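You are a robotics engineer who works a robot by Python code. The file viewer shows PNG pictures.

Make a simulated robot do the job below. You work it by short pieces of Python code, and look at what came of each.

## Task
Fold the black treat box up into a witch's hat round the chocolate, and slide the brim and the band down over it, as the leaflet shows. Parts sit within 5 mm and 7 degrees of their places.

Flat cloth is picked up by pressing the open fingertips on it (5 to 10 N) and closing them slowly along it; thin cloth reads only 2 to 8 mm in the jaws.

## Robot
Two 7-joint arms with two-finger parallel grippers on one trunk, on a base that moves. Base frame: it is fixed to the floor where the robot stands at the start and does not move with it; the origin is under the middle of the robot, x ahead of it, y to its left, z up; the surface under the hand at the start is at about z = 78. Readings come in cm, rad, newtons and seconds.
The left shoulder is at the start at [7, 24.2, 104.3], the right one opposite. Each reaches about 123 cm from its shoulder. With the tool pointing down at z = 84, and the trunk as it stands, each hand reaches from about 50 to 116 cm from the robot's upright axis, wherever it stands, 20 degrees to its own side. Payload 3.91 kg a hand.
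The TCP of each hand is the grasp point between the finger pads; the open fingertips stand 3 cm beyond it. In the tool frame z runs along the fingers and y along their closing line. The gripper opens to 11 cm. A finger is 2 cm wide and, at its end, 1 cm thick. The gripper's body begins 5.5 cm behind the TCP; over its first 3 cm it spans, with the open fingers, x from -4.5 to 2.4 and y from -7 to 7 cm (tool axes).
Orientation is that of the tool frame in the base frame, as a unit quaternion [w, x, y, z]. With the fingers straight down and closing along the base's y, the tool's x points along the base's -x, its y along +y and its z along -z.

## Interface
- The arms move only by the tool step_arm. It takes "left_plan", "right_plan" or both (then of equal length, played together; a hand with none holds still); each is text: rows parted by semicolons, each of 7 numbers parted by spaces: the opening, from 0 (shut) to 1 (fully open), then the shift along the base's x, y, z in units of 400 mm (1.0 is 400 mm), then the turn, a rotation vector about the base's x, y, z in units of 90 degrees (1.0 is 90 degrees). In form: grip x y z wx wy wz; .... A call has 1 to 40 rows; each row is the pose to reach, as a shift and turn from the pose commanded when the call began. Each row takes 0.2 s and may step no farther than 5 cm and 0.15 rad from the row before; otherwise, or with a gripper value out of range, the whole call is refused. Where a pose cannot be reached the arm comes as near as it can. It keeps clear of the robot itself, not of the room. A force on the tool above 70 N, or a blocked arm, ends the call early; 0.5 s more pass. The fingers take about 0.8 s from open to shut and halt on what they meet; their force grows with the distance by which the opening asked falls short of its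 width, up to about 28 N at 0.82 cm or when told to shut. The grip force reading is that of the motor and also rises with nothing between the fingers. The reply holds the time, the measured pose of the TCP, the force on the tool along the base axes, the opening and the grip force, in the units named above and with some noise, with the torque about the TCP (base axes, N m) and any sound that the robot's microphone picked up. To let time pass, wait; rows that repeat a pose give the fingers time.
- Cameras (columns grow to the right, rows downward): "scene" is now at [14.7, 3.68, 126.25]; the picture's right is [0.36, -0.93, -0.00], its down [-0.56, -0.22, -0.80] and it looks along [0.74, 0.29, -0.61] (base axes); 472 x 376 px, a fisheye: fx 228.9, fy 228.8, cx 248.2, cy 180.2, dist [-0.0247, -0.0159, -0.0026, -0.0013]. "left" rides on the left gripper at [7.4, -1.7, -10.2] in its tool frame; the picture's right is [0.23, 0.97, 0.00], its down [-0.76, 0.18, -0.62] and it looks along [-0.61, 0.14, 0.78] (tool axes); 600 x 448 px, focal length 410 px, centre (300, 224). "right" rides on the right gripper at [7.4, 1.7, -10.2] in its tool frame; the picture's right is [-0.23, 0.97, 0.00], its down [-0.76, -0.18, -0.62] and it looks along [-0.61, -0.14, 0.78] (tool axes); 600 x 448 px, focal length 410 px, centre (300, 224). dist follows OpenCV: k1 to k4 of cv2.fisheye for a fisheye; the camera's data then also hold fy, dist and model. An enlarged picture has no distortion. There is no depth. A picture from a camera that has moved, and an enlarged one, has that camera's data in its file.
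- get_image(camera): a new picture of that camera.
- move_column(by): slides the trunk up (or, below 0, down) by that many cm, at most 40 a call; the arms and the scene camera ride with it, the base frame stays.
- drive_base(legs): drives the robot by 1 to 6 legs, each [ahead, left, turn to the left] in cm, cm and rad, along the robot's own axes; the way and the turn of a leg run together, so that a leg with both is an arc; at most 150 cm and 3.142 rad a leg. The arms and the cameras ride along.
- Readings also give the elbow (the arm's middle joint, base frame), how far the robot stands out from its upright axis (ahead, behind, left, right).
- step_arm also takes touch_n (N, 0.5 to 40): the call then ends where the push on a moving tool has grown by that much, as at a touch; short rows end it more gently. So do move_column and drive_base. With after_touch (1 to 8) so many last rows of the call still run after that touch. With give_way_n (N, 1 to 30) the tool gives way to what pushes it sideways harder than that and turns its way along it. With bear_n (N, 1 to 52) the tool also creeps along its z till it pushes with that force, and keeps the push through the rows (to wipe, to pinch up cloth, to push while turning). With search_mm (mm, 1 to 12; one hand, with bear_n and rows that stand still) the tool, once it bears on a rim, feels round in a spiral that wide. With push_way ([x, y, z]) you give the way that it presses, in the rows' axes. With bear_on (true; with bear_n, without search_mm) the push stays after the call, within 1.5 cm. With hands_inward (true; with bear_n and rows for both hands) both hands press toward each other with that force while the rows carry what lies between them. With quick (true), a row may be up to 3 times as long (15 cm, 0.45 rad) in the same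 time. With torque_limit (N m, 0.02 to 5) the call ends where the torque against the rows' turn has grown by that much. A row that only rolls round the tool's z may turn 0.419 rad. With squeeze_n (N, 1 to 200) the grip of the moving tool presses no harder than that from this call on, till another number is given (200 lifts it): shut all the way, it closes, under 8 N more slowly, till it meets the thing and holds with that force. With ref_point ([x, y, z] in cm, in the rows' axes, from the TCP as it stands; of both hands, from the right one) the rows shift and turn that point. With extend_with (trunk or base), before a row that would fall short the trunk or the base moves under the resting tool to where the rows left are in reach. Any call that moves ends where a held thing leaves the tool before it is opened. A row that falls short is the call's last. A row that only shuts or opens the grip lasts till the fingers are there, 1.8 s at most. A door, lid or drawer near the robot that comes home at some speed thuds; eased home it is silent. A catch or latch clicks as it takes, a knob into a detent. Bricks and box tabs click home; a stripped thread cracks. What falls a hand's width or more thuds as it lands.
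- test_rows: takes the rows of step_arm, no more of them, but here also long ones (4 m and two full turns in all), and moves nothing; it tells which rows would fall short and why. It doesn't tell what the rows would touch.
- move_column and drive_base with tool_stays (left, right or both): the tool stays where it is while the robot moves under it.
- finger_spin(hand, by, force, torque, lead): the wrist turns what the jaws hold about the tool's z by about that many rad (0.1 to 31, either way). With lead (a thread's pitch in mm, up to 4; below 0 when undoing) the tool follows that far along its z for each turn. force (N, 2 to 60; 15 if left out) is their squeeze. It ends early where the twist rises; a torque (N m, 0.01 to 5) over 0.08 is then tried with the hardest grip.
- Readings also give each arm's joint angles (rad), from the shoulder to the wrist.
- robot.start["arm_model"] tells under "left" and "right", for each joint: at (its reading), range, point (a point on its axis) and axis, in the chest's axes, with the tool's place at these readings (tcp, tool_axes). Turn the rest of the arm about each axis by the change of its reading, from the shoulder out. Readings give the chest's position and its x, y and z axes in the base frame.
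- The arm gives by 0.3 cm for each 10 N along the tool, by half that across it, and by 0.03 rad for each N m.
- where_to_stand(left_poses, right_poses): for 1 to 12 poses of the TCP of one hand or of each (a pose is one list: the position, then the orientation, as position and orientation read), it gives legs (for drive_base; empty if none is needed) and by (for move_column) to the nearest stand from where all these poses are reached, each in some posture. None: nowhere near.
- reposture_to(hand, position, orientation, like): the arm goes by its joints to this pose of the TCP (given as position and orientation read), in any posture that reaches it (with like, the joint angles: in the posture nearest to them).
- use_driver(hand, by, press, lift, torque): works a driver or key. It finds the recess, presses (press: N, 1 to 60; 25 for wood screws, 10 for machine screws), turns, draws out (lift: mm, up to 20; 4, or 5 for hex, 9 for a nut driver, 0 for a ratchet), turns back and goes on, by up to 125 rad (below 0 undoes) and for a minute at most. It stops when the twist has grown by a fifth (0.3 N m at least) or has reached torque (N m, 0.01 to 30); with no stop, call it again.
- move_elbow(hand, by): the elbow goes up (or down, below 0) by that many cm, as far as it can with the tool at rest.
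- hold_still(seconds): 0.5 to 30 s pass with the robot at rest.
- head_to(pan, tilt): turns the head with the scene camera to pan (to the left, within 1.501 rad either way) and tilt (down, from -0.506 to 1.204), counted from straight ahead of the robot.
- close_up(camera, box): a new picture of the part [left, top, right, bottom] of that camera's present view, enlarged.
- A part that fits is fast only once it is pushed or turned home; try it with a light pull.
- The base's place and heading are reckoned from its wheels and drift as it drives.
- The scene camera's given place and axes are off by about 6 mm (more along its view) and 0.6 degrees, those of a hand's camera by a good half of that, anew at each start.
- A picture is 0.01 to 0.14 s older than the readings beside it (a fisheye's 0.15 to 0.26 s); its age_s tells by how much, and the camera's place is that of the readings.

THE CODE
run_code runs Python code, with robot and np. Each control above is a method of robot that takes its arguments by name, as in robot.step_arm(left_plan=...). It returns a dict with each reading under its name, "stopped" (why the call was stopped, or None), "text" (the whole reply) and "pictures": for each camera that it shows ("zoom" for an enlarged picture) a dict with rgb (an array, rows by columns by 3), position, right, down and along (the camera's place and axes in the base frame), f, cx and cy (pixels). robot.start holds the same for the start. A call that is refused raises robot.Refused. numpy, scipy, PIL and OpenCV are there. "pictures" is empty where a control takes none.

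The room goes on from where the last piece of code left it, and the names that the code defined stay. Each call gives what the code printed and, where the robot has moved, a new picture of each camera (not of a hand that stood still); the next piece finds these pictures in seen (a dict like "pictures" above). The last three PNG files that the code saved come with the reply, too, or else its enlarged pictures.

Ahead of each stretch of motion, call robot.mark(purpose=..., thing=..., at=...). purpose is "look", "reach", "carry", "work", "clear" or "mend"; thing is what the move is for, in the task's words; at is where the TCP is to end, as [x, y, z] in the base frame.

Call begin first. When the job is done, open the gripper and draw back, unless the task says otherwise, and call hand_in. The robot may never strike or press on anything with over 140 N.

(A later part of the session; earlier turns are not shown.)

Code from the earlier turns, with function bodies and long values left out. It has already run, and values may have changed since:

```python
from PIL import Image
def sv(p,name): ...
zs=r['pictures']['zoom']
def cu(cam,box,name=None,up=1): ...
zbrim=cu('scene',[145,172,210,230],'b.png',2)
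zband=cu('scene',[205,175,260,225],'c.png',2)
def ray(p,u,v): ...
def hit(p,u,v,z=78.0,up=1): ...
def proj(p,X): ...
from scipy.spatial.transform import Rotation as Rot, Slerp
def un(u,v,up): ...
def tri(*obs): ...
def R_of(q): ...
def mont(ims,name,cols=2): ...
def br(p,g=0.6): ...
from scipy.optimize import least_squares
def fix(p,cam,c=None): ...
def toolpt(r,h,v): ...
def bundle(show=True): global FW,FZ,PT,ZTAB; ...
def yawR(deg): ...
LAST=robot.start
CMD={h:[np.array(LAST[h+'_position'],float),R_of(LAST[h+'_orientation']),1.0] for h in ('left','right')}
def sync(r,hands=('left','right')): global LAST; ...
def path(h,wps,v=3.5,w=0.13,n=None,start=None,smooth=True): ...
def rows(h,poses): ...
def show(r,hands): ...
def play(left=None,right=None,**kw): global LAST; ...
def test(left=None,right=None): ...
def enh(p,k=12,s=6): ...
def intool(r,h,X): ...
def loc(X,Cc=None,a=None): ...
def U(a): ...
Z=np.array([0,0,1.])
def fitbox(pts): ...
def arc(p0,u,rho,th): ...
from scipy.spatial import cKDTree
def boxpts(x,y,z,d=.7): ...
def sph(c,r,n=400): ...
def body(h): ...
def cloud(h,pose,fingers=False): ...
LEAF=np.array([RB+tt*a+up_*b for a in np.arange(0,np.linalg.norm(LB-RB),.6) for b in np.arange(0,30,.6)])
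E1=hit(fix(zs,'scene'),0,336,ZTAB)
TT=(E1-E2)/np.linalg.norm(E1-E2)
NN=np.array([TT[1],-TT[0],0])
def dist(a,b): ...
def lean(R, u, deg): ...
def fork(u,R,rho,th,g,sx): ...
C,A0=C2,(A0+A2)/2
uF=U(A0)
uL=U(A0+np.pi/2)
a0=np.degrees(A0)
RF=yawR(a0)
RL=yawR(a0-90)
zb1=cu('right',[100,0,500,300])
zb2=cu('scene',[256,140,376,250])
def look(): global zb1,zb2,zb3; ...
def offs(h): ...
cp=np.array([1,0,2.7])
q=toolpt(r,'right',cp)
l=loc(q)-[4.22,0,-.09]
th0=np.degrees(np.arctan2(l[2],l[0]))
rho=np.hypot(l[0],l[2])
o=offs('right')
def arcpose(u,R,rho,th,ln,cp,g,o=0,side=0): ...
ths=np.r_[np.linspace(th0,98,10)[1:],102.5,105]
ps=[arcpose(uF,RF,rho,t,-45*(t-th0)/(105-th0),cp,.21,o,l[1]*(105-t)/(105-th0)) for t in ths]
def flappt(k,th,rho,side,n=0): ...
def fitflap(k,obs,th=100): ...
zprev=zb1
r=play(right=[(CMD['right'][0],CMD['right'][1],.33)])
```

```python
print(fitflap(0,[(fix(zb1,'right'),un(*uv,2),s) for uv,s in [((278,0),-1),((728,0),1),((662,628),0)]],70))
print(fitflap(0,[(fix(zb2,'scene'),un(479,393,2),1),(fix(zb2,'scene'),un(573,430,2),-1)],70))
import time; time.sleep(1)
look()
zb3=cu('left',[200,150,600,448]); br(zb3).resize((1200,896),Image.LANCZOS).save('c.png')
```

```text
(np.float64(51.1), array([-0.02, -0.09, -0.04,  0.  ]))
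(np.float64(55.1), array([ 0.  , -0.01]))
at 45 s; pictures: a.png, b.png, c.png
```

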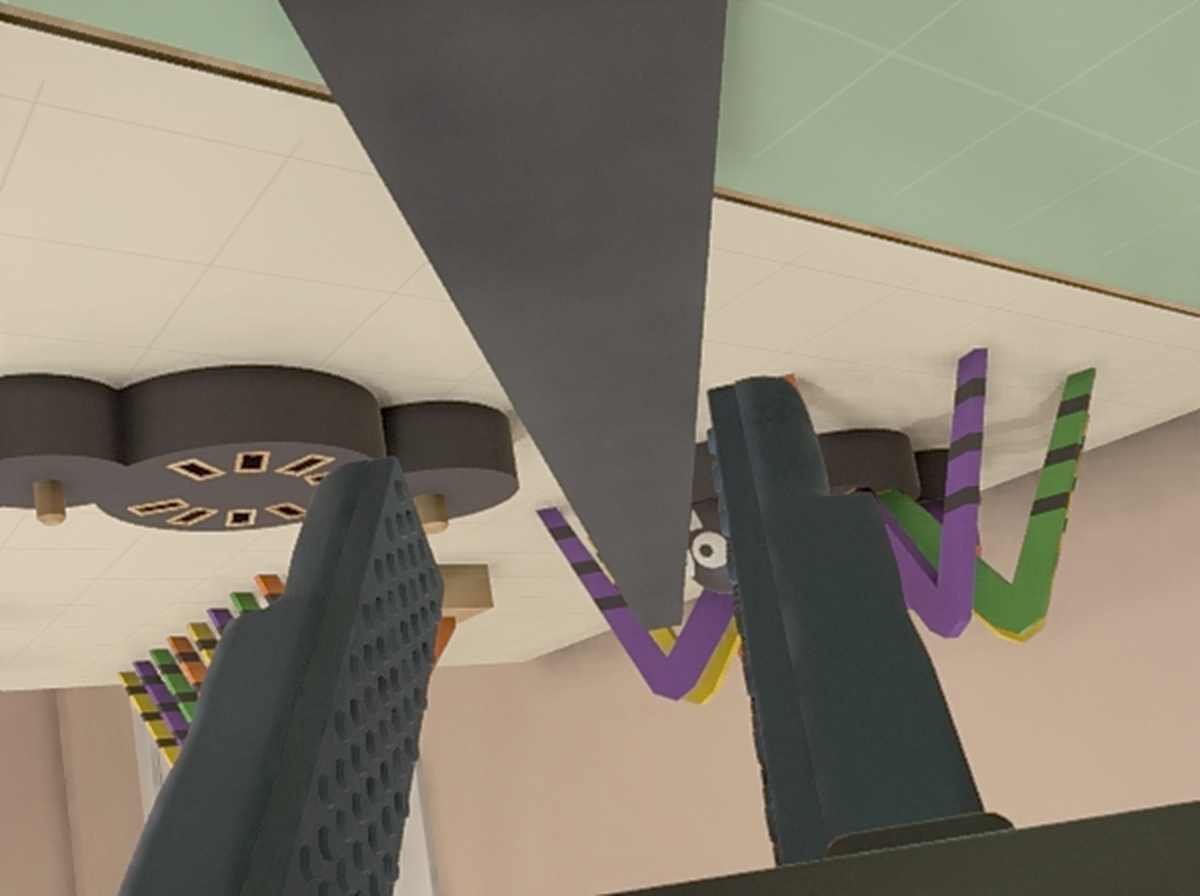

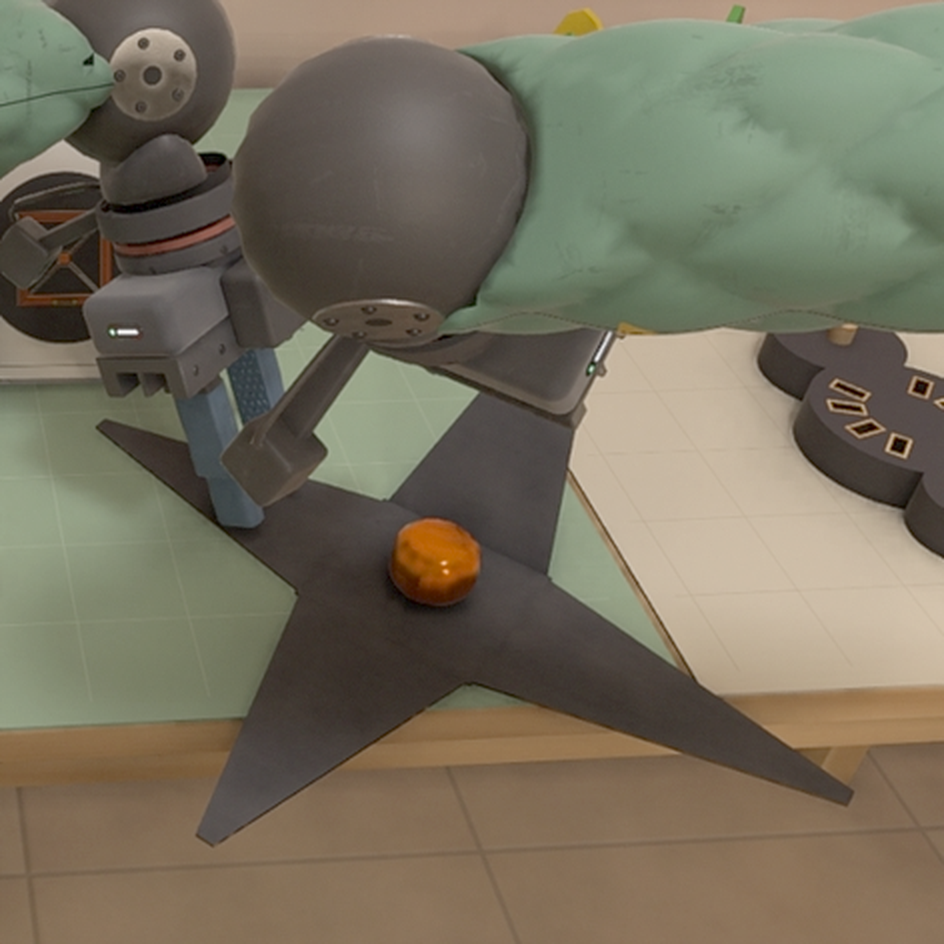

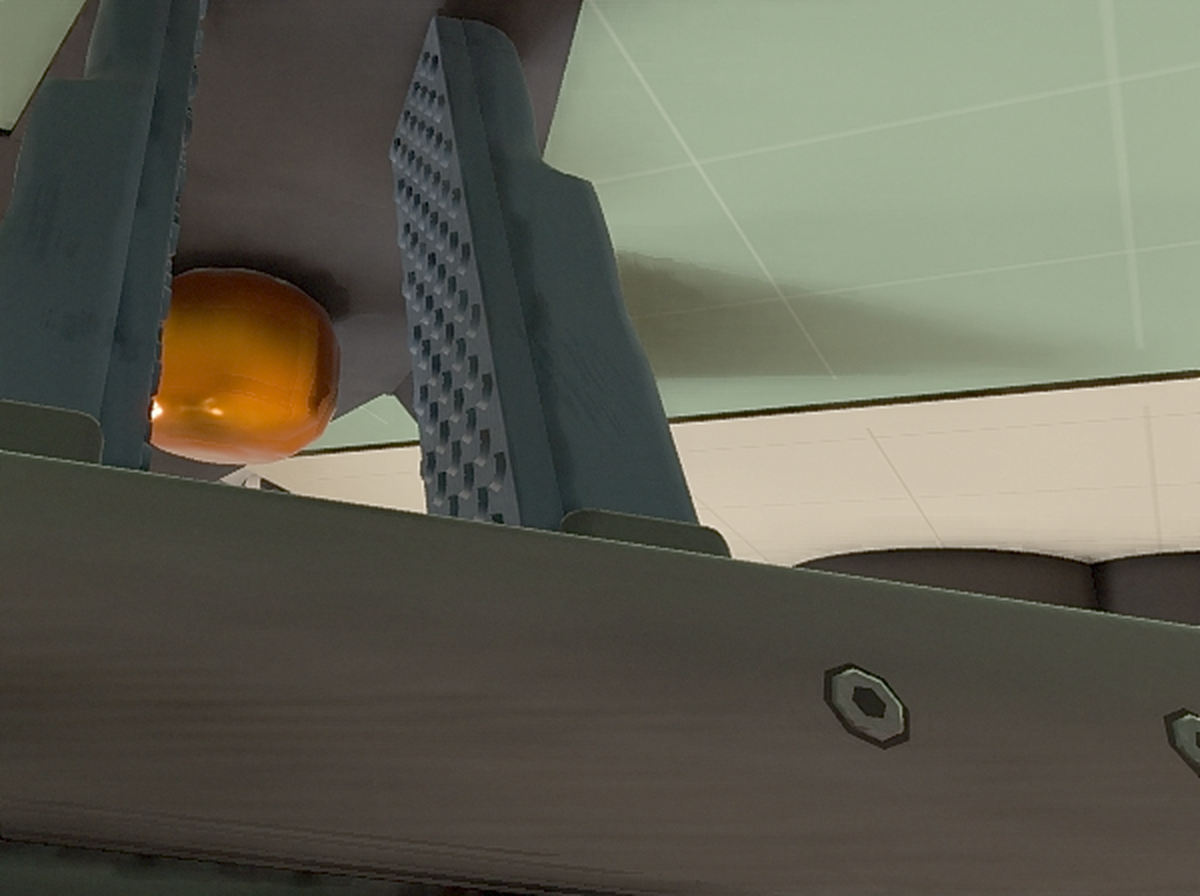

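```python
uN=-uF; RN=lean(RF,uN,45); o=offs('right')
def scoop(k,R,th,sx,g=.02,o=0,ln=45,d=2.1):
    if th<ln: return (flappt(k,th,14,0,-.1)-R.apply([sx,0,3-d])-o,R,g)
    return (flappt(k,th,14-d,0,-.1)-R.apply([sx,0,3])-o,R,g)
s0=scoop(2,RN,0,-1,o=o)
pre=path('right',[(s0[0]+uN*2.3+Z*3.5,RN,.02),(s0[0]+uN*2.3+Z*.3,RN,.02),(s0[0]-Z*.7,RN,.02)],v=2.3)
fold=[scoop(2,RN,t,-1,o=o) for t in (0,4,10,18,27,36,45,54,63,72,81,90,98,105)]
over=[scoop(2,RN,t,-1,o=o) for t in (108,111,114,117,120,123,125,125,125,125,125)]
print([round(dist(cloud('right',q,True),cloud('left',CMD['left'],True)),1) for q in fold+over])
print([loc(q[0]+o+RN.apply([-1,0,3])) for q in pre])
test(right=pre+fold+over)
```

```text
[np.float64(13.6), np.float64(13.4), np.float64(13.1), np.float64(12.6), np.float64(11.9), np.float64(10.4), np.float64(9.0), np.float64(8.0), np.float64(7.2), np.float64(6.9), np.float64(6.2), np.float64(5.2), np.float64(4.3), np.float64(3.6), np.float64(3.3), np.float64(3.0), np.float64(2.7), np.float64(2.5), np.float64(2.4), np.float64(2.2), np.float64(2.1), np.float64(2.1), np.float64(2.1), np.float64(2.1), np.float64(2.1)]
[array([ 1.08,  0.11, 10.4 ]), array([-1.03,  0.09,  9.5 ]), array([-3.14,  0.08,  8.6 ]), array([-5.26,  0.07,  7.7 ]), array([-7.37,  0.06,  6.8 ]), array([-9.48,  0.05,  5.9 ]), array([-11.59,   0.04,   5.  ]), array([-13.7 ,   0.03,   4.1 ]), array([-15.82,   0.02,   3.2 ]), array([-17.67,   0.01,   2.13]), array([-18.7 ,   0.  ,   0.57]), array([-18.34,  -0.  ,  -1.14]), array([-16.72,  -0.  ,  -2.36])]
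every row is in reach
at 45 s; pictures: scene
```

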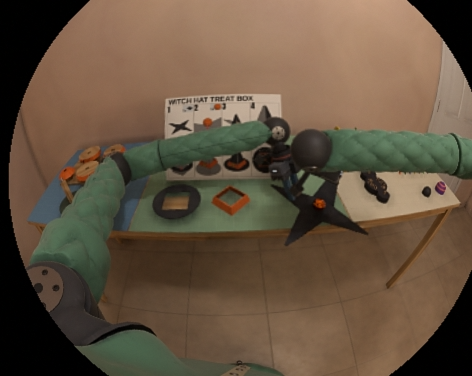

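```python
pre=path('right',[(s0[0]+uN*3.3+Z*3.8,RN,.02),(s0[0]+uN*3.3+Z*.0,RN,.02),(s0[0]-Z*.7,RN,.02)],v=2.3)
robot.mark(purpose='reach',thing='near flap of the treat box',at=list(s0[0]))
r=play(right=pre)
robot.mark(purpose='work',thing='near flap of the treat box',at=list(over[-1][0]))
r=play(right=fold)
over=[scoop(2,RN,t,-1,o=o) for t in (107,109,111,113,115,117,119,121,123,125,125,125,125,125,125,125,125)]
r=play(right=over,touch_n=3); show(r,['left']); print(r.get('right_mean force'))
look()
```

```text
t 49.0 stopped: None ["right joints allow a turn about the tool's z of: [3.665, -2.618]"]
  right [49.88  7.15 77.19] F [ 0.3 -0.4  0.8] T [ 0.02 -0.01  0.  ] w 0.3 gf 0.0 q [ 1.87  0.04 -2.1   2.32 -2.09  1.69 -0.46] oerr [-0.27  0.15 -0.27]
t 52.4 stopped: None ["right joints allow a turn about the tool's z of: [4.189, -2.269]"]
  right [64.44  2.04 91.16] F [-0.3 -0.6  0.1] T [0.01 0.   0.03] w 0.3 gf 0.0 q [ 2.06  0.32 -2.02  2.21 -2.01  1.55 -0.89] oerr [-0.27  0.15 -0.27]
t 55.9 stopped: None ["right joints allow a turn about the tool's z of: [4.363, -2.269]"]
  right [67.92  0.54 89.39] F [-0.6 -0.4 -0.4] T [ 0.01 -0.02  0.02] w 0.3 gf 0.1 q [ 2.04  0.34 -2.06  2.16 -2.06  1.5  -0.93] oerr [-0.27  0.15 -0.27]
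t 55.9 stopped: None ["right joints allow a turn about the tool's z of: [4.363, -2.269]"]
  left [71.43  9.69 81.33] F [ 0.9  1.4 11.6] T [0.02 0.   0.02] w 2.6 gf 0.1 q [ 1.25  0.76 -1.26  1.89  1.69 -1.42 -0.84] oerr [-0.16  0.03  0.01]
[-0.07, 0.21, 0.19]
at 56 s; pictures: scene, right, a.png, b.png
```

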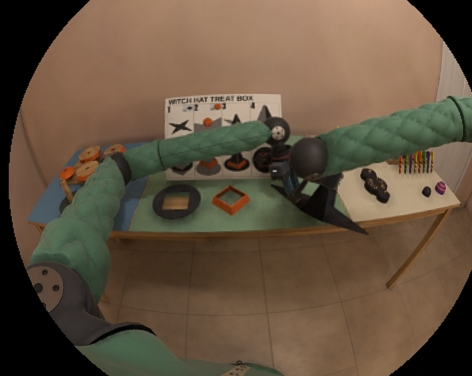

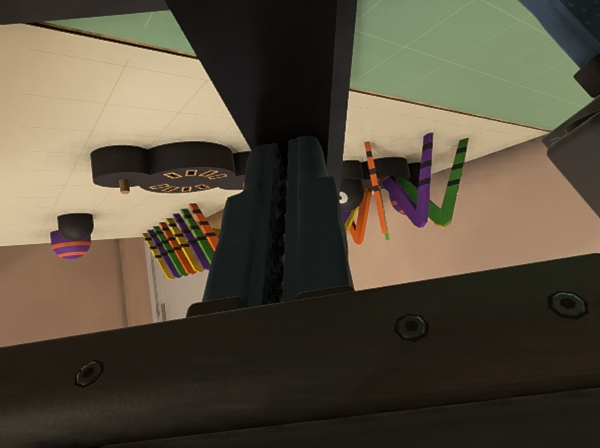

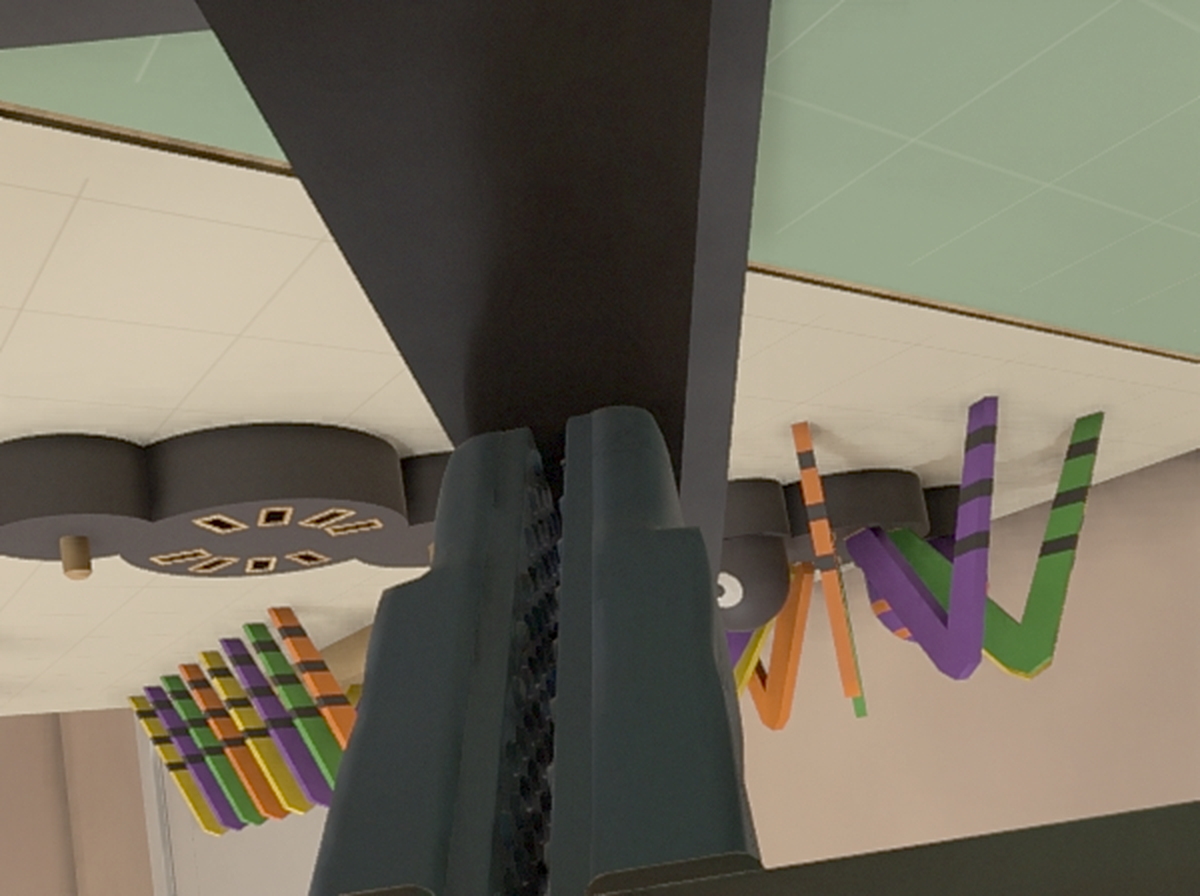

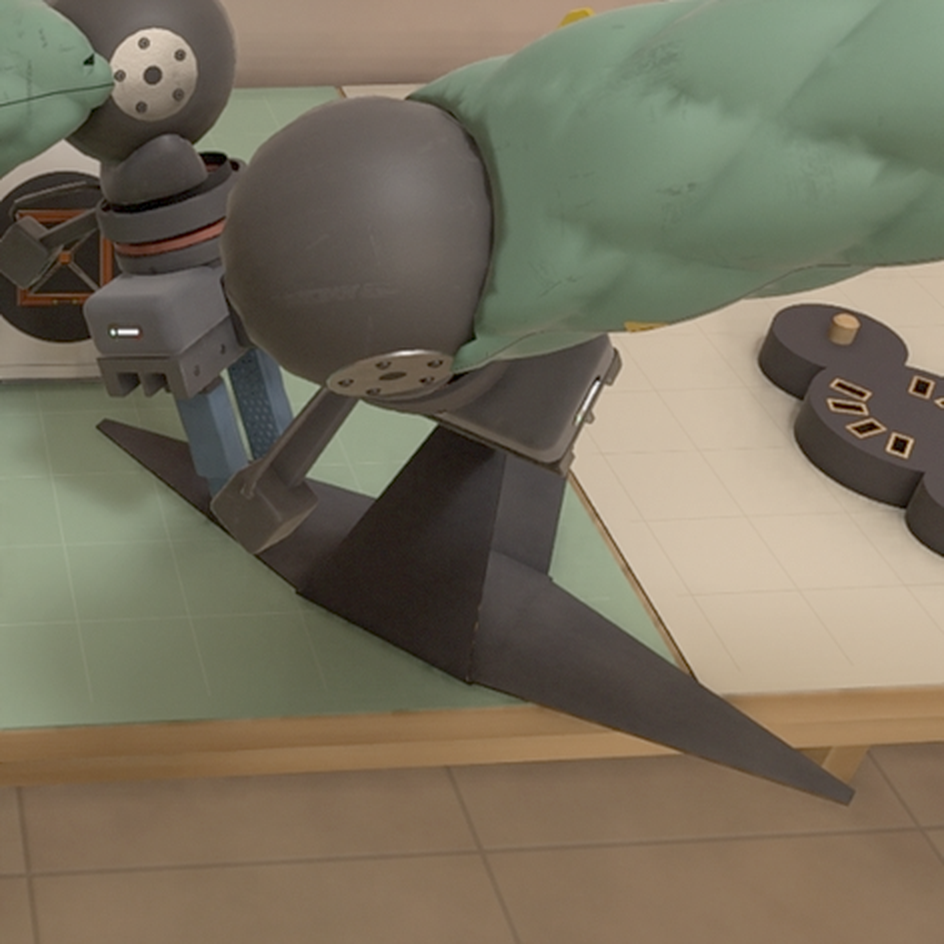

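```python
back=[scoop(2,RN,t,-1,o=o) for t in (121,115,108,101,94,87,80,73,66,59,52,46)]
robot.mark(purpose='clear',thing='near flap of the treat box',at=list(back[-1][0]))
r=play(right=back)
look()
zb3=cu('left',[0,100,400,398]); br(zb3).resize((1200,896),Image.LANCZOS).save('c.png')
```

```text
t 58.7 stopped: None ["right joints allow a turn about the tool's z of: [3.84, -2.443]"]
  right [53.73  5.77 88.01] F [-0.6  0.4  0.4] T [-0.01  0.02  0.03] w 0.3 gf 0.1 q [ 2.02  0.17 -1.98  2.33 -1.96  1.66 -0.64] oerr [-0.27  0.15 -0.27]
at 59 s; pictures: scene, right, a.png, b.png, c.png
```

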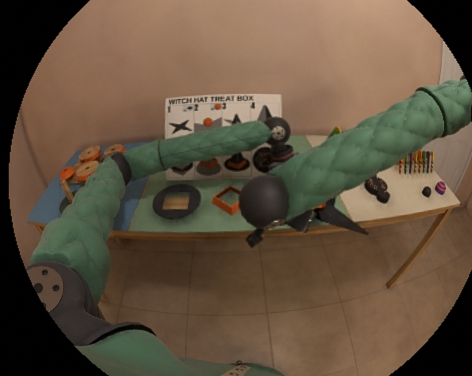

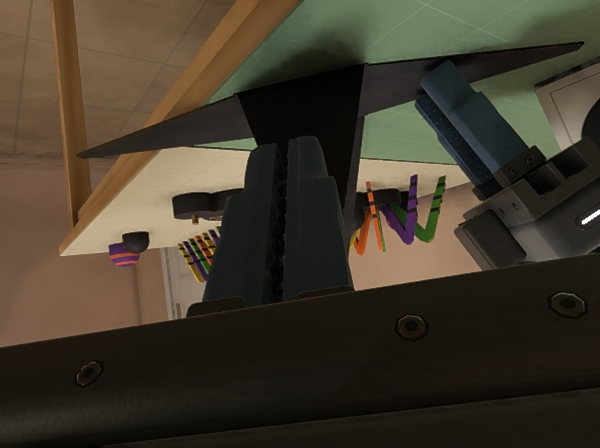

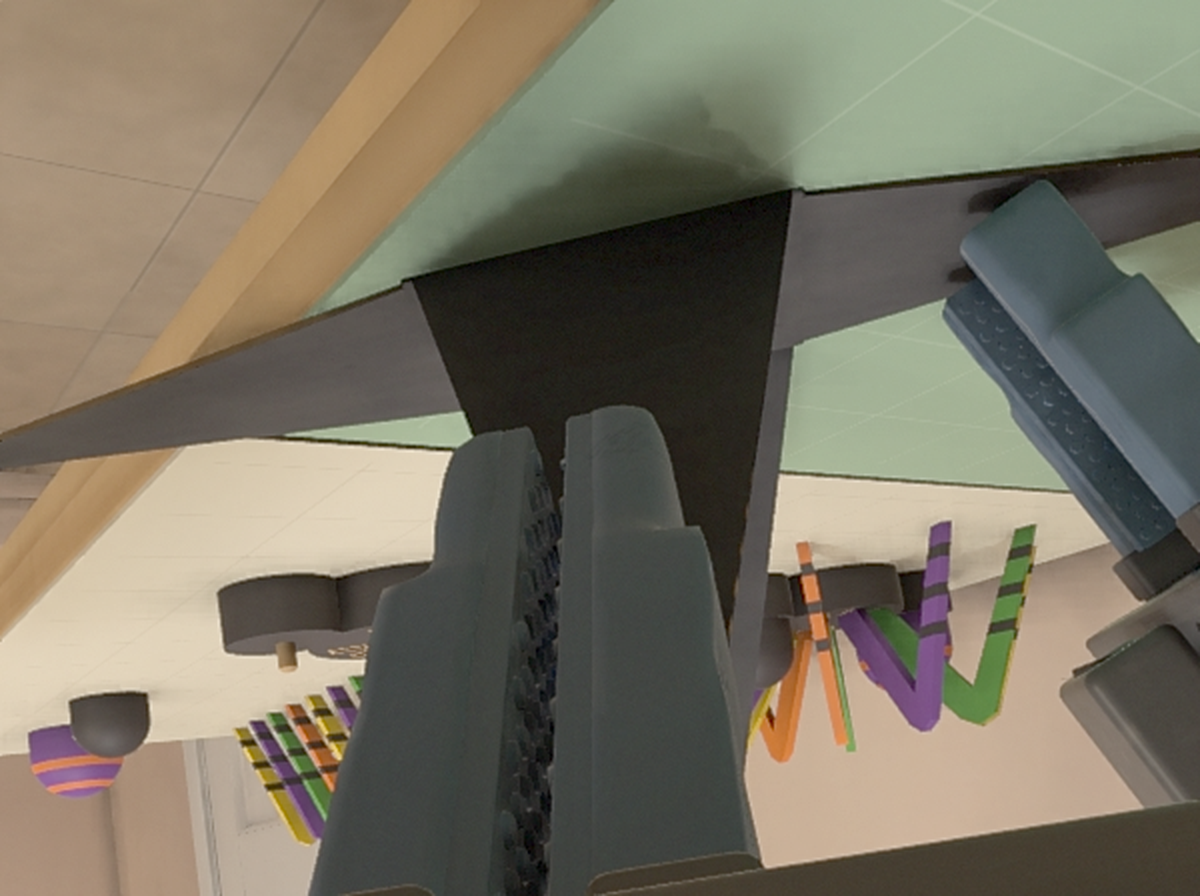

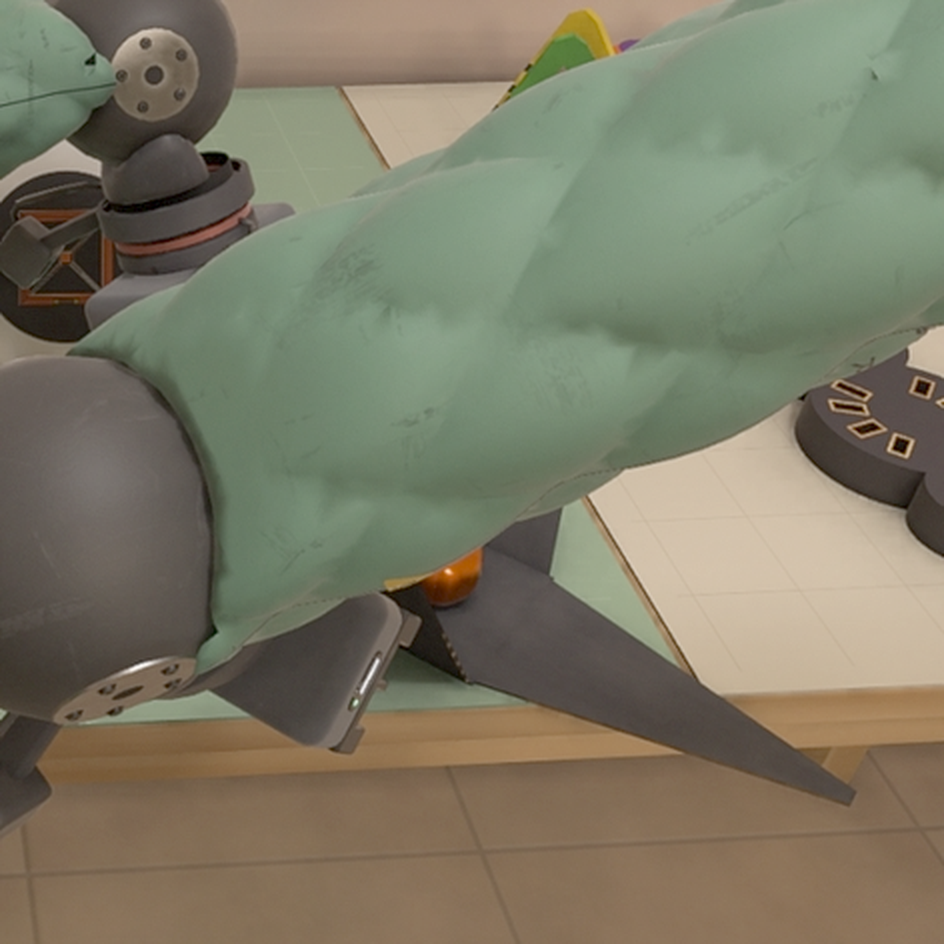

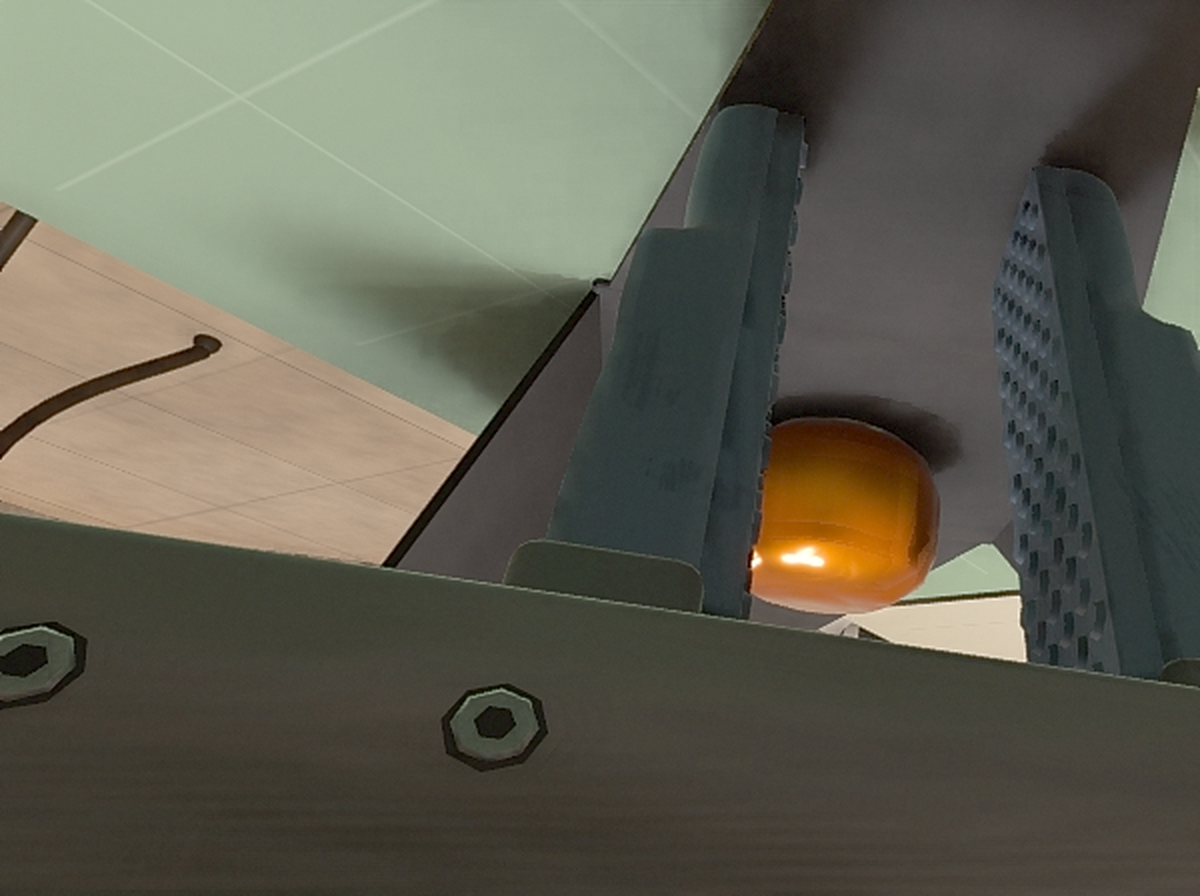

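```python
def edgeang(k,p,uv1,uv2,side):
    _,d1=ray(p,*uv1);_,d2=ray(p,*uv2); n=np.cross(d1,d2); n/=np.linalg.norm(n)
    ths=np.arange(5,150,.1); return ths[np.argmin([abs(n@(flappt(k,t,14,side)-flappt(k,t,0,side))) for t in ths])]
print(edgeang(2,fix(zb3,'left'),un(597,292,2),un(390,566,2),-1), edgeang(2,fix(zb2,'scene'),un(468,680,2),un(421,590,2),1))
print(fitflap(2,[(fix(zb1,'right'),un(*uv,2),s) for uv,s in [((472,435),1),((729,648),-1)]],60))
print(edgeang(0,fix(zb1,'right'),un(793,350,2),un(757,680,2),1))
```

```text
64.29999999999978 63.499999999999794
(np.float64(67.5), array([-0.01,  0.  ]))
53.599999999999824
at 59 s; pictures: none, as the robot has not moved
```

```python
pb=fix(zbrim,'scene')
rim=[(136,510),(250,325),(400,250),(570,228),(720,265),(829,400),(780,525),(640,620),(400,682),(200,630)]
def circ(P):
    s=least_squares(lambda x:np.linalg.norm(P[:,:2]-x[:2],axis=1)-x[2],[*P[:,:2].mean(0),8]); return s.x,abs(s.fun).max()
for z in (79.5,80,80.5,81):
    H=np.array([hit(pb,*uv,z,2) for uv in [(352,330),(688,315),(641,547),(272,564)]]); d=np.roll(H,-1,0)-H
    print(z,H.mean(0),np.linalg.norm(d,axis=1),np.degrees(np.arctan2(d[:,1],d[:,0]))%90,circ(np.array([hit(pb,*uv,z,2) for uv in rim])),(H.mean(0)-E1)@NN)
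pb=fix(zband,'scene')
H=np.array([hit(pb,*uv,ZTAB,2) for uv in [(153,503),(472,706),(762,465)]]); d=np.diff(H,axis=0); print('band bottom',(H[0]+H[2])/2,np.linalg.norm(d,axis=1),np.degrees(np.arctan2(d[:,1],d[:,0]))%90)
for z in (80.2,80.5,80.8):
    H=np.array([hit(pb,*uv,z,2) for uv in [(191,405),(465,571),(717,373),(446,227)]]); d=np.roll(H,-1,0)-H
    Hi=np.array([hit(pb,*uv,z,2) for uv in [(211,403),(464,555),(697,373),(447,238)]]); di=np.roll(Hi,-1,0)-Hi
    print(z,H.mean(0),np.linalg.norm(d,axis=1),np.linalg.norm(di,axis=1),np.degrees(np.arctan2(d[:,1],d[:,0]))%90)
def frame(z,x):
    z=np.array(z,float);z/=np.linalg.norm(z);x=np.array(x,float);x-=z*(x@z);x/=np.linalg.norm(x); return Rot.from_matrix(np.c_[x,np.cross(z,x),z])
def pq(p,R): q=R.as_quat(); return [float(v) for v in (*p,q[3],q[0],q[1],q[2])]
dT=(uL+uN)/np.sqrt(2); dN=(uL+uF)/np.sqrt(2)
BR=np.array([54.6,42.6,80.1])
for s in (1,-1):
    print(s,robot.where_to_stand(left_poses=[pq(BR-NN*14,frame(NN,s*TT)),pq(C+uN*8.5+Z*16,frame(uF,s*uL)),pq(C+uN*14+Z*3,frame(uF,s*uL)),pq(C+dT*5+Z*5,frame(-dT-.5*Z,Z))],right_poses=[pq(C+Z*8,frame(dT,Z)),pq(C-dT*11+Z*7,frame(dT-.3*Z,Z))])['text'])
```

```text
79.5 [55.04 42.93 79.5 ] [8.37 8.35 8.35 8.32] [25.05 25.13 24.77 25.24] (array([55.  , 43.  ,  8.06]), np.float64(0.2463291821816158)) 11.951625048313497
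80 [54.61 42.51 80.  ] [8.28 8.27 8.26 8.23] [25.05 25.13 24.77 25.24] (array([54.57, 42.57,  7.97]), np.float64(0.243706478043193)) 11.389904779561165
80.5 [54.18 42.09 80.5 ] [8.19 8.18 8.17 8.14] [25.05 25.13 24.77 25.24] (array([54.15, 42.15,  7.89]), np.float64(0.24108377393750402)) 10.828184510808827
81 [53.76 41.67 81.  ] [8.1  8.09 8.08 8.05] [25.05 25.13 24.77 25.24] (array([53.72, 41.73,  7.8 ]), np.float64(0.2384610699905103)) 10.266464242056477
band bottom [62.25 27.08 78.04] [8.73 8.71] [71.19 71.5 ]
80.2 [62.64 27.26 80.2 ] [7.39 7.4  7.41 7.39] [6.82 6.84 6.83 6.83] [71.41 71.15 71.52 71.3 ]
80.5 [62.34 27.1  80.5 ] [7.34 7.35 7.36 7.34] [6.78 6.79 6.78 6.79] [71.41 71.15 71.52 71.3 ]
80.8 [62.03 26.95 80.8 ] [7.29 7.3  7.31 7.29] [6.73 6.75 6.74 6.74] [71.41 71.15 71.52 71.3 ]
1 legs: []
by: 20.0
-1 legs: []
by: 20.0
at 59 s; pictures: scene
```

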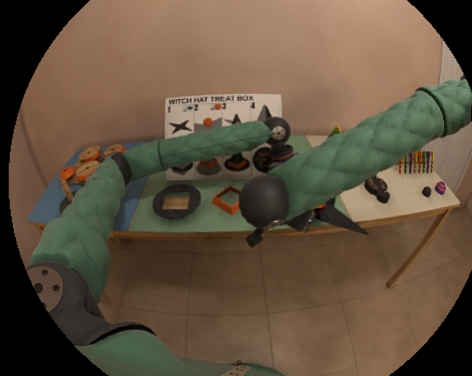

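```python
AM=robot.start['arm_model']
def fk(h,q):
    m=AM[h]; Rm=np.eye(3); t=np.zeros(3); pts=[];axs=[]
    for a,p,d in zip(m['axis'],m['point'],np.array(q)-m['at']):
        a=np.array(a);p=np.array(p); pts.append(Rm@p+t); axs.append(Rm@a)
        Rj=Rot.from_rotvec(a*d).as_matrix(); t=Rm@(p-Rj@p)+t; Rm=Rm@Rj
    return Rm@np.array(m['tcp'])+t,Rm@np.array(m['tool_axes']).T,np.array(pts),np.array(axs)
def sim(h,wps,q=None,dz=0,verbose=True):
    q=np.array(LAST[h+'_joint angles'] if q is None else q,float); cpos=np.array(LAST['chest position'])+[0,0,dz]; CA=np.array(LAST['chest axes']).T
    lo,hi=np.array(AM[h]['range']).T
    p,Rm,_,_=fk(h,q); cur=(CA@p+cpos,Rot.from_matrix(CA@Rm),0)
    for name,pp,RR in wps:
        worst=0;m6=9
        for p1,R1,_ in path(h,[(pp,RR,0)],v=2,w=.08,start=cur):
            for it in range(6):
                p,Rm,pts,axs=fk(h,q); e=np.r_[(CA.T@(p1-cpos)-p)/40,Rot.from_matrix(CA.T@R1.as_matrix()@Rm.T).as_rotvec()]
                J=np.r_[np.cross(axs,p-pts).T/40,axs.T]; W=np.diag(np.clip(np.minimum(q-lo,hi-q)/.3,.02,1))
                q=np.clip(q+W@J.T@np.linalg.solve(J@W@J.T+1e-4*np.eye(6),e),lo,hi)
            worst=max(worst,np.linalg.norm(e)); m6=min(m6,abs(q[5]))
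        cur=(pp,RR,0)
        if verbose: print(f'{name:10s}',q,'elbow',CA@pts[3]+cpos,'err %.3f min6 %.2f'%(worst,m6))
    return q
RGl=frame(-dT-Z,Z); RGr=frame(dT-.2*Z,Z)
for dz in (0,20):
  print('dz',dz)
  q=sim('left',[('pinchL',*fork(uL,RL,10.5,0,0,-1)[:2]),('L65',*fork(uL,RL,10.5,65,0,-1)[:2]),('gather',C+dT*5+Z*7,RGl)],dz=dz)
  for s in (1,-1):
    sim('left',[('mid',np.array([48,26,93.]),frame(uF-.8*Z,s*uL)),('prebrim',BR-NN*13,frame(NN,s*TT)),('brim',BR-NN*8.5,frame(NN,s*TT)),('over',C+uN*8.5+Z*16,frame(uF,s*uL)),('out',C+uN*14+Z*3,frame(uF,s*uL))],q=q,dz=dz)
  sim('right',[('holdR',C-uL*8+Z*3,lean(RL,-uL,15)),('scoop',C-uL*19,lean(RL,-uL,45)),('preg',C-dT*11+Z*7,RGr),('gather',C-dT*1.5+Z*8,RGr),('press',C-uL*2+Z*2.5,lean(RL,-uL,62))],dz=dz)
```

```text
dz 0
pinchL     [ 1.38  0.75 -1.41  1.88  1.45 -1.64 -0.8 ] elbow [48.3  58.42 96.92] err 0.000 min6 1.46
L65        [ 1.48  0.67 -1.35  1.9   1.55 -1.74 -0.69] elbow [ 51.59  54.74 100.99] err 0.000 min6 1.66
gather     [ 1.39  0.9  -1.49  2.19  1.3  -0.81 -2.93] elbow [43.   64.18 98.29] err 0.000 min6 0.81
mid        [ 1.03  1.54 -1.01  2.51  0.83 -1.07 -0.5 ] elbow [ 12.29  78.09 103.55] err 0.459 min6 0.79
prebrim    [ 0.56  1.41 -1.48  2.51 -0.85 -1.8   0.22] elbow [13.82 76.94 94.17] err 0.639 min6 1.06
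brim       [ 0.61  1.42 -1.43  2.51 -0.75 -1.72  0.25] elbow [14.28 77.03 94.97] err 0.254 min6 1.72
over       [ 1.03  0.76 -1.31  2.51 -0.27 -1.32 -0.24] elbow [43.18 58.88 83.91] err 0.254 min6 1.32
out        [ 0.8   0.83 -1.45  2.5  -0.63 -1.25 -0.13] elbow [35.43 61.65 77.55] err 0.008 min6 1.25
mid        [ 2.56  1.55 -2.57  2.51  0.72 -0.99 -3.  ] elbow [ 11.25  78.18 105.21] err 0.860 min6 0.77
prebrim    [-0.02  1.37 -0.87  2.51 -0.88 -1.71 -2.99] elbow [ 9.07 76.52 90.57] err 0.826 min6 0.91
brim       [ 0.01  1.36 -0.79  2.51 -0.78 -1.63 -2.98] elbow [ 9.7  76.5  90.62] err 0.258 min6 1.63
over       [ 1.53  0.77 -1.82  2.51 -0.26 -1.42 -3.  ] elbow [ 48.4   59.01 101.93] err 0.250 min6 1.42
out        [ 1.25  0.8  -1.92  2.5  -0.62 -1.44 -3.  ] elbow [44.78 60.4  90.46] err 0.007 min6 1.43
holdR      [ 1.64  0.75 -1.75  2.09 -1.62  1.17  0.12] elbow [ 48.81 -58.73 106.71] err 0.000 min6 1.17
scoop      [ 1.44  1.15 -1.7   2.24 -1.63  0.63 -0.2 ] elbow [ 32.1  -72.23 100.52] err 0.000 min6 0.63
preg       [ 1.17  0.8  -1.29  1.66 -0.49  1.19 -1.48] elbow [ 44.51 -60.52  89.55] err 0.000 min6 0.61
gather     [ 1.18  0.73 -1.32  1.77 -0.54  1.03 -1.41] elbow [ 46.89 -57.66  89.06] err 0.000 min6 1.03
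press      [ 2.09  0.54 -2.55  2.12 -1.2  -0.32 -0.22] elbow [ 49.85 -50.24 125.11] err 0.000 min6 0.02
dz 20
pinchL     [ 1.18  0.72 -1.51  1.77  1.24 -1.43 -0.85] elbow [ 46.94  56.93 108.09] err 0.000 min6 1.42
L65        [ 1.26  0.67 -1.47  1.87  1.32 -1.56 -0.73] elbow [ 49.78  54.69 111.26] err 0.000 min6 1.45
gather     [ 1.43  0.82 -1.94  2.07  0.92 -0.45 -2.72] elbow [ 45.82  61.3  117.43] err 0.000 min6 0.45
mid        [ 0.46  1.39 -1.06  2.51  0.14 -0.96 -0.36] elbow [ 14.47  76.71 113.47] err 0.214 min6 0.47
prebrim    [ 0.03  1.17 -1.16  2.32 -1.11 -1.66  0.34] elbow [  9.19  72.51 100.01] err 0.211 min6 0.99
brim       [ 0.08  1.18 -1.12  2.28 -1.04 -1.6   0.36] elbow [ 10.42  72.79 100.74] err 0.000 min6 1.60
over       [ 0.55  0.74 -1.22  2.31 -0.71 -1.03 -0.18] elbow [30.04 58.12 89.02] err 0.000 min6 1.03
out        [ 0.36  0.77 -1.28  2.19 -1.05 -0.96  0.05] elbow [22.5  59.33 86.2 ] err 0.000 min6 0.96
mid        [ 1.91  1.27 -2.57  2.51 -0.06 -0.95 -3.  ] elbow [ 24.87  75.23 127.46] err 0.235 min6 0.50
prebrim    [ 0.97  1.11 -2.23  2.32 -0.9  -2.01 -2.57] elbow [ 27.51  71.38 107.5 ] err 0.209 min6 1.02
brim       [ 1.15  1.09 -2.36  2.28 -0.79 -1.98 -2.48] elbow [ 30.92  70.85 110.85] err 0.000 min6 1.98
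over       [ 1.52  0.58 -2.29  2.31 -0.6  -1.56 -2.65] elbow [ 53.5   51.56 119.7 ] err 0.000 min6 1.56
out        [ 1.31  0.55 -2.39  2.19 -0.81 -1.64 -2.59] elbow [ 52.21  50.13 109.7 ] err 0.000 min6 1.57
holdR      [ 1.4   0.7  -1.87  1.98 -1.9   1.    0.13] elbow [ 49.69 -56.64 115.98] err 0.000 min6 1.00
scoop      [ 1.23  1.04 -1.86  2.05 -1.84  0.38 -0.23] elbow [ 35.26 -69.25 113.35] err 0.000 min6 0.38
preg       [ 1.    0.72 -1.38  1.47 -0.54  1.22 -1.74] elbow [ 43.69 -57.11 101.67] err 0.000 min6 0.34
gather     [ 1.    0.66 -1.41  1.59 -0.58  1.06 -1.67] elbow [ 45.06 -54.72 100.63] err 0.000 min6 1.06
press      [ 1.45  0.7  -2.15  1.93 -0.9  -0.14 -0.96] elbow [ 49.74 -56.91 117.37] err 0.000 min6 0.03
at 59 s; pictures: none, as the robot has not moved
```

```python
def flapcloud(k,th): return np.array([flappt(k,th,r_,s) for r_ in np.arange(0,14.01,.35) for s in np.linspace(-1,1,int((3.99-.2565*r_)/.15)+2)])
TH=[52,0,64,0]
def boxcloud(ths=None,skip=()): return np.vstack([flapcloud(k,t) for k,t in enumerate(ths or TH) if k not in skip]+[sph(C+Z*1.6,2)])
ps_=fix(zs,'scene')
SP=[hit(ps_,*uv,ZTAB+3) for uv in [(374,150),(410,192),(442,228)]]; print([( (s-C)@NN,(s-C)@TT) for s in SP])
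SPC=np.vstack([sph([0,0,0],r_)*[1,1,0]+s for s,r_ in zip(SP,(3.2,4.6,3.2))]+[sph(s+Z*1,.8) for s in (SP[0],SP[2])])
def chk(h,ps,ob): T=cKDTree(ob); return np.array([dist(cloud(h,q,True),T) for q in ps]).round(1)
def chk2(pl,pr):
    n=max(len(pl),len(pr)); return np.array([dist(cloud('left',pl[min(i,len(pl)-1)],True),cloud('right',pr[min(i,len(pr)-1)],True)) for i in range(n)]).round(1)
sync(LAST,['left'])
uR=-uL; RhR=lean(RL,uR,15); phR=C+uR*7.2+uF*.6-RhR.apply([-1,0,3])
pr=path('right',[(C+uN*16+uR*5+Z*10,lean(yawR(a0-20),(uN+.3*uR)/1.044,38),.1),(C+uN*8+uR*11+Z*8,lean(yawR(a0-60),(uN+uR)/1.414,22),.18),(phR+uR*1+Z*2.5,RhR,.18),(phR+Z*1.3,RhR,.18)],v=2.5,w=.13)
f0=fork(uL,RL,10.5,0,.36,-1)
pl=path('left',[(CMD['left'][0]+Z*1.6+uL*.3,None,.22),(f0[0]+Z*1.5,RL,.36)],v=1,w=.07)
print(chk('right',pr,boxcloud()),chk('right',pr,SPC),chk('left',pl,LEAF),chk2(pl,pr),sep='\n')
test(right=pr)
```

```text
[(np.float64(14.183470919840092), np.float64(-25.594036187001976)), (np.float64(6.870619938563747), np.float64(-25.38087690948646)), (np.float64(1.4036122619448188), np.float64(-25.329790868858705))]
[4.  4.1 4.3 4.5 4.5 4.6 4.5 4.6 5.  5.4 5.6 4.7 3.8 3.1 2.5 1.4]
[32.  31.7 31.4 30.9 29.9 28.4 26.9 25.3 23.8 22.1 19.9 17.7 15.5 13.5 11.6 10.4]
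[5.  5.2 5.4 5.1 4.7 4.4 4.  3.2]
[10.2 11.3 12.7 14.  14.3 14.2 14.4 15.2 16.3 16.2 15.3 14.  12.3 11.3 10.8 10.3]
every row is in reach
at 59 s; pictures: scene
```

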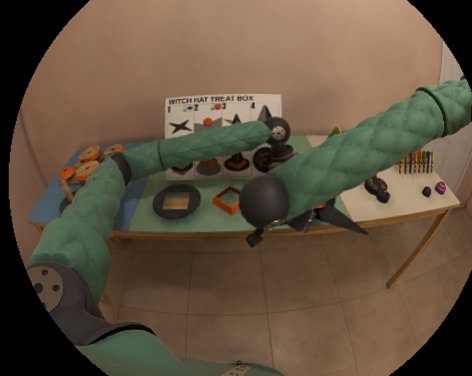

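```python
robot.mark(purpose='reach',thing='left flap (left hand) and right flap to hold down (right hand)',at=list(f0[0]))
r=play(left=pl,right=pr)
o_l,o_r=offs('left'),offs('right')
r=robot.move_column(by=22,tool_stays='both'); show(r,['left','right']); sync(r); print(r['left_elbow'],r['right_elbow'],r['chest position'])
print(loc(r['left_position']),loc(r['right_position']))
def fish(X):
    p=robot.get_image(camera='scene')['pictures']['scene']; p=fix(p,'scene'); d=np.array(X)-p['position']; x,y,z=d@p['right'],d@p['down'],d@p['along']; rr=np.hypot(x,y); t=np.arctan2(rr,z); k=p['dist']; td=t*(1+k[0]*t**2+k[1]*t**4+k[2]*t**6+k[3]*t**8)
    return p['cx']+p['f']*td*x/rr,p['cy']+p['f']*td*y/rr
def sc(X,half,name='b.png'):
    u,v=fish(X); z=cu('scene',[int(u-half),int(v-half),int(u+half),int(v+half)]); br(z).resize((944,944),Image.LANCZOS).save(name); return z
def hc(h,box=(100,0,500,300),name='a.png'):
    z=cu(h,list(box)); br(z).resize((1200,896),Image.LANCZOS).save(name); return z
zb1=hc('left'); zb2=sc(C+Z*5,55)
```

```text
t 62.4 stopped: None ["left joints allow a turn about the tool's z of: [2.094, -3.84]", "right joints allow a turn about the tool's z of: [2.793, -2.967]"]
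  left [73.61 15.16 82.17] F [0.  0.5 0.2] T [ 0.02  0.01 -0.01] w 3.98 gf 0.2 q [ 1.39  0.75 -1.39  1.91  1.45 -1.67 -0.78] oerr [0.28 0.2  0.17]
  right [66.56 -6.22 82.82] F [ 0.   0.2 -0.4] T [ 0.01 -0.04  0.01] w 2.08 gf 0.1 q [ 1.66  0.75 -1.74  2.1  -1.6   1.19  0.13] oerr [ 0.05  0.16 -0.23]
t 66.2 stopped: None []
  left [73.65 15.16 82.13] F [-0.5  0.1  0. ] T [ 0.    0.   -0.01] w 3.98 gf 0.0 q [ 1.18  0.72 -1.53  1.79  1.23 -1.43 -0.82] oerr [0.25 0.04 0.17]
  right [66.57 -6.18 82.81] F [ 0.2 -0.2  0.3] T [ 0.03 -0.04  0.04] w 2.08 gf 0.1 q [ 1.42  0.69 -1.89  1.98 -1.9   0.98  0.15] oerr [-0.05  0.09 -0.15]
[46.76, 57.0, 110.23] [50.17, -55.83, 118.54] [1.28, 0.03, 126.45]
[ 0.06 15.5   3.92] [ 0.63 -6.97  4.6 ]
at 66 s; pictures: scene, right, left, a.png, b.png
```

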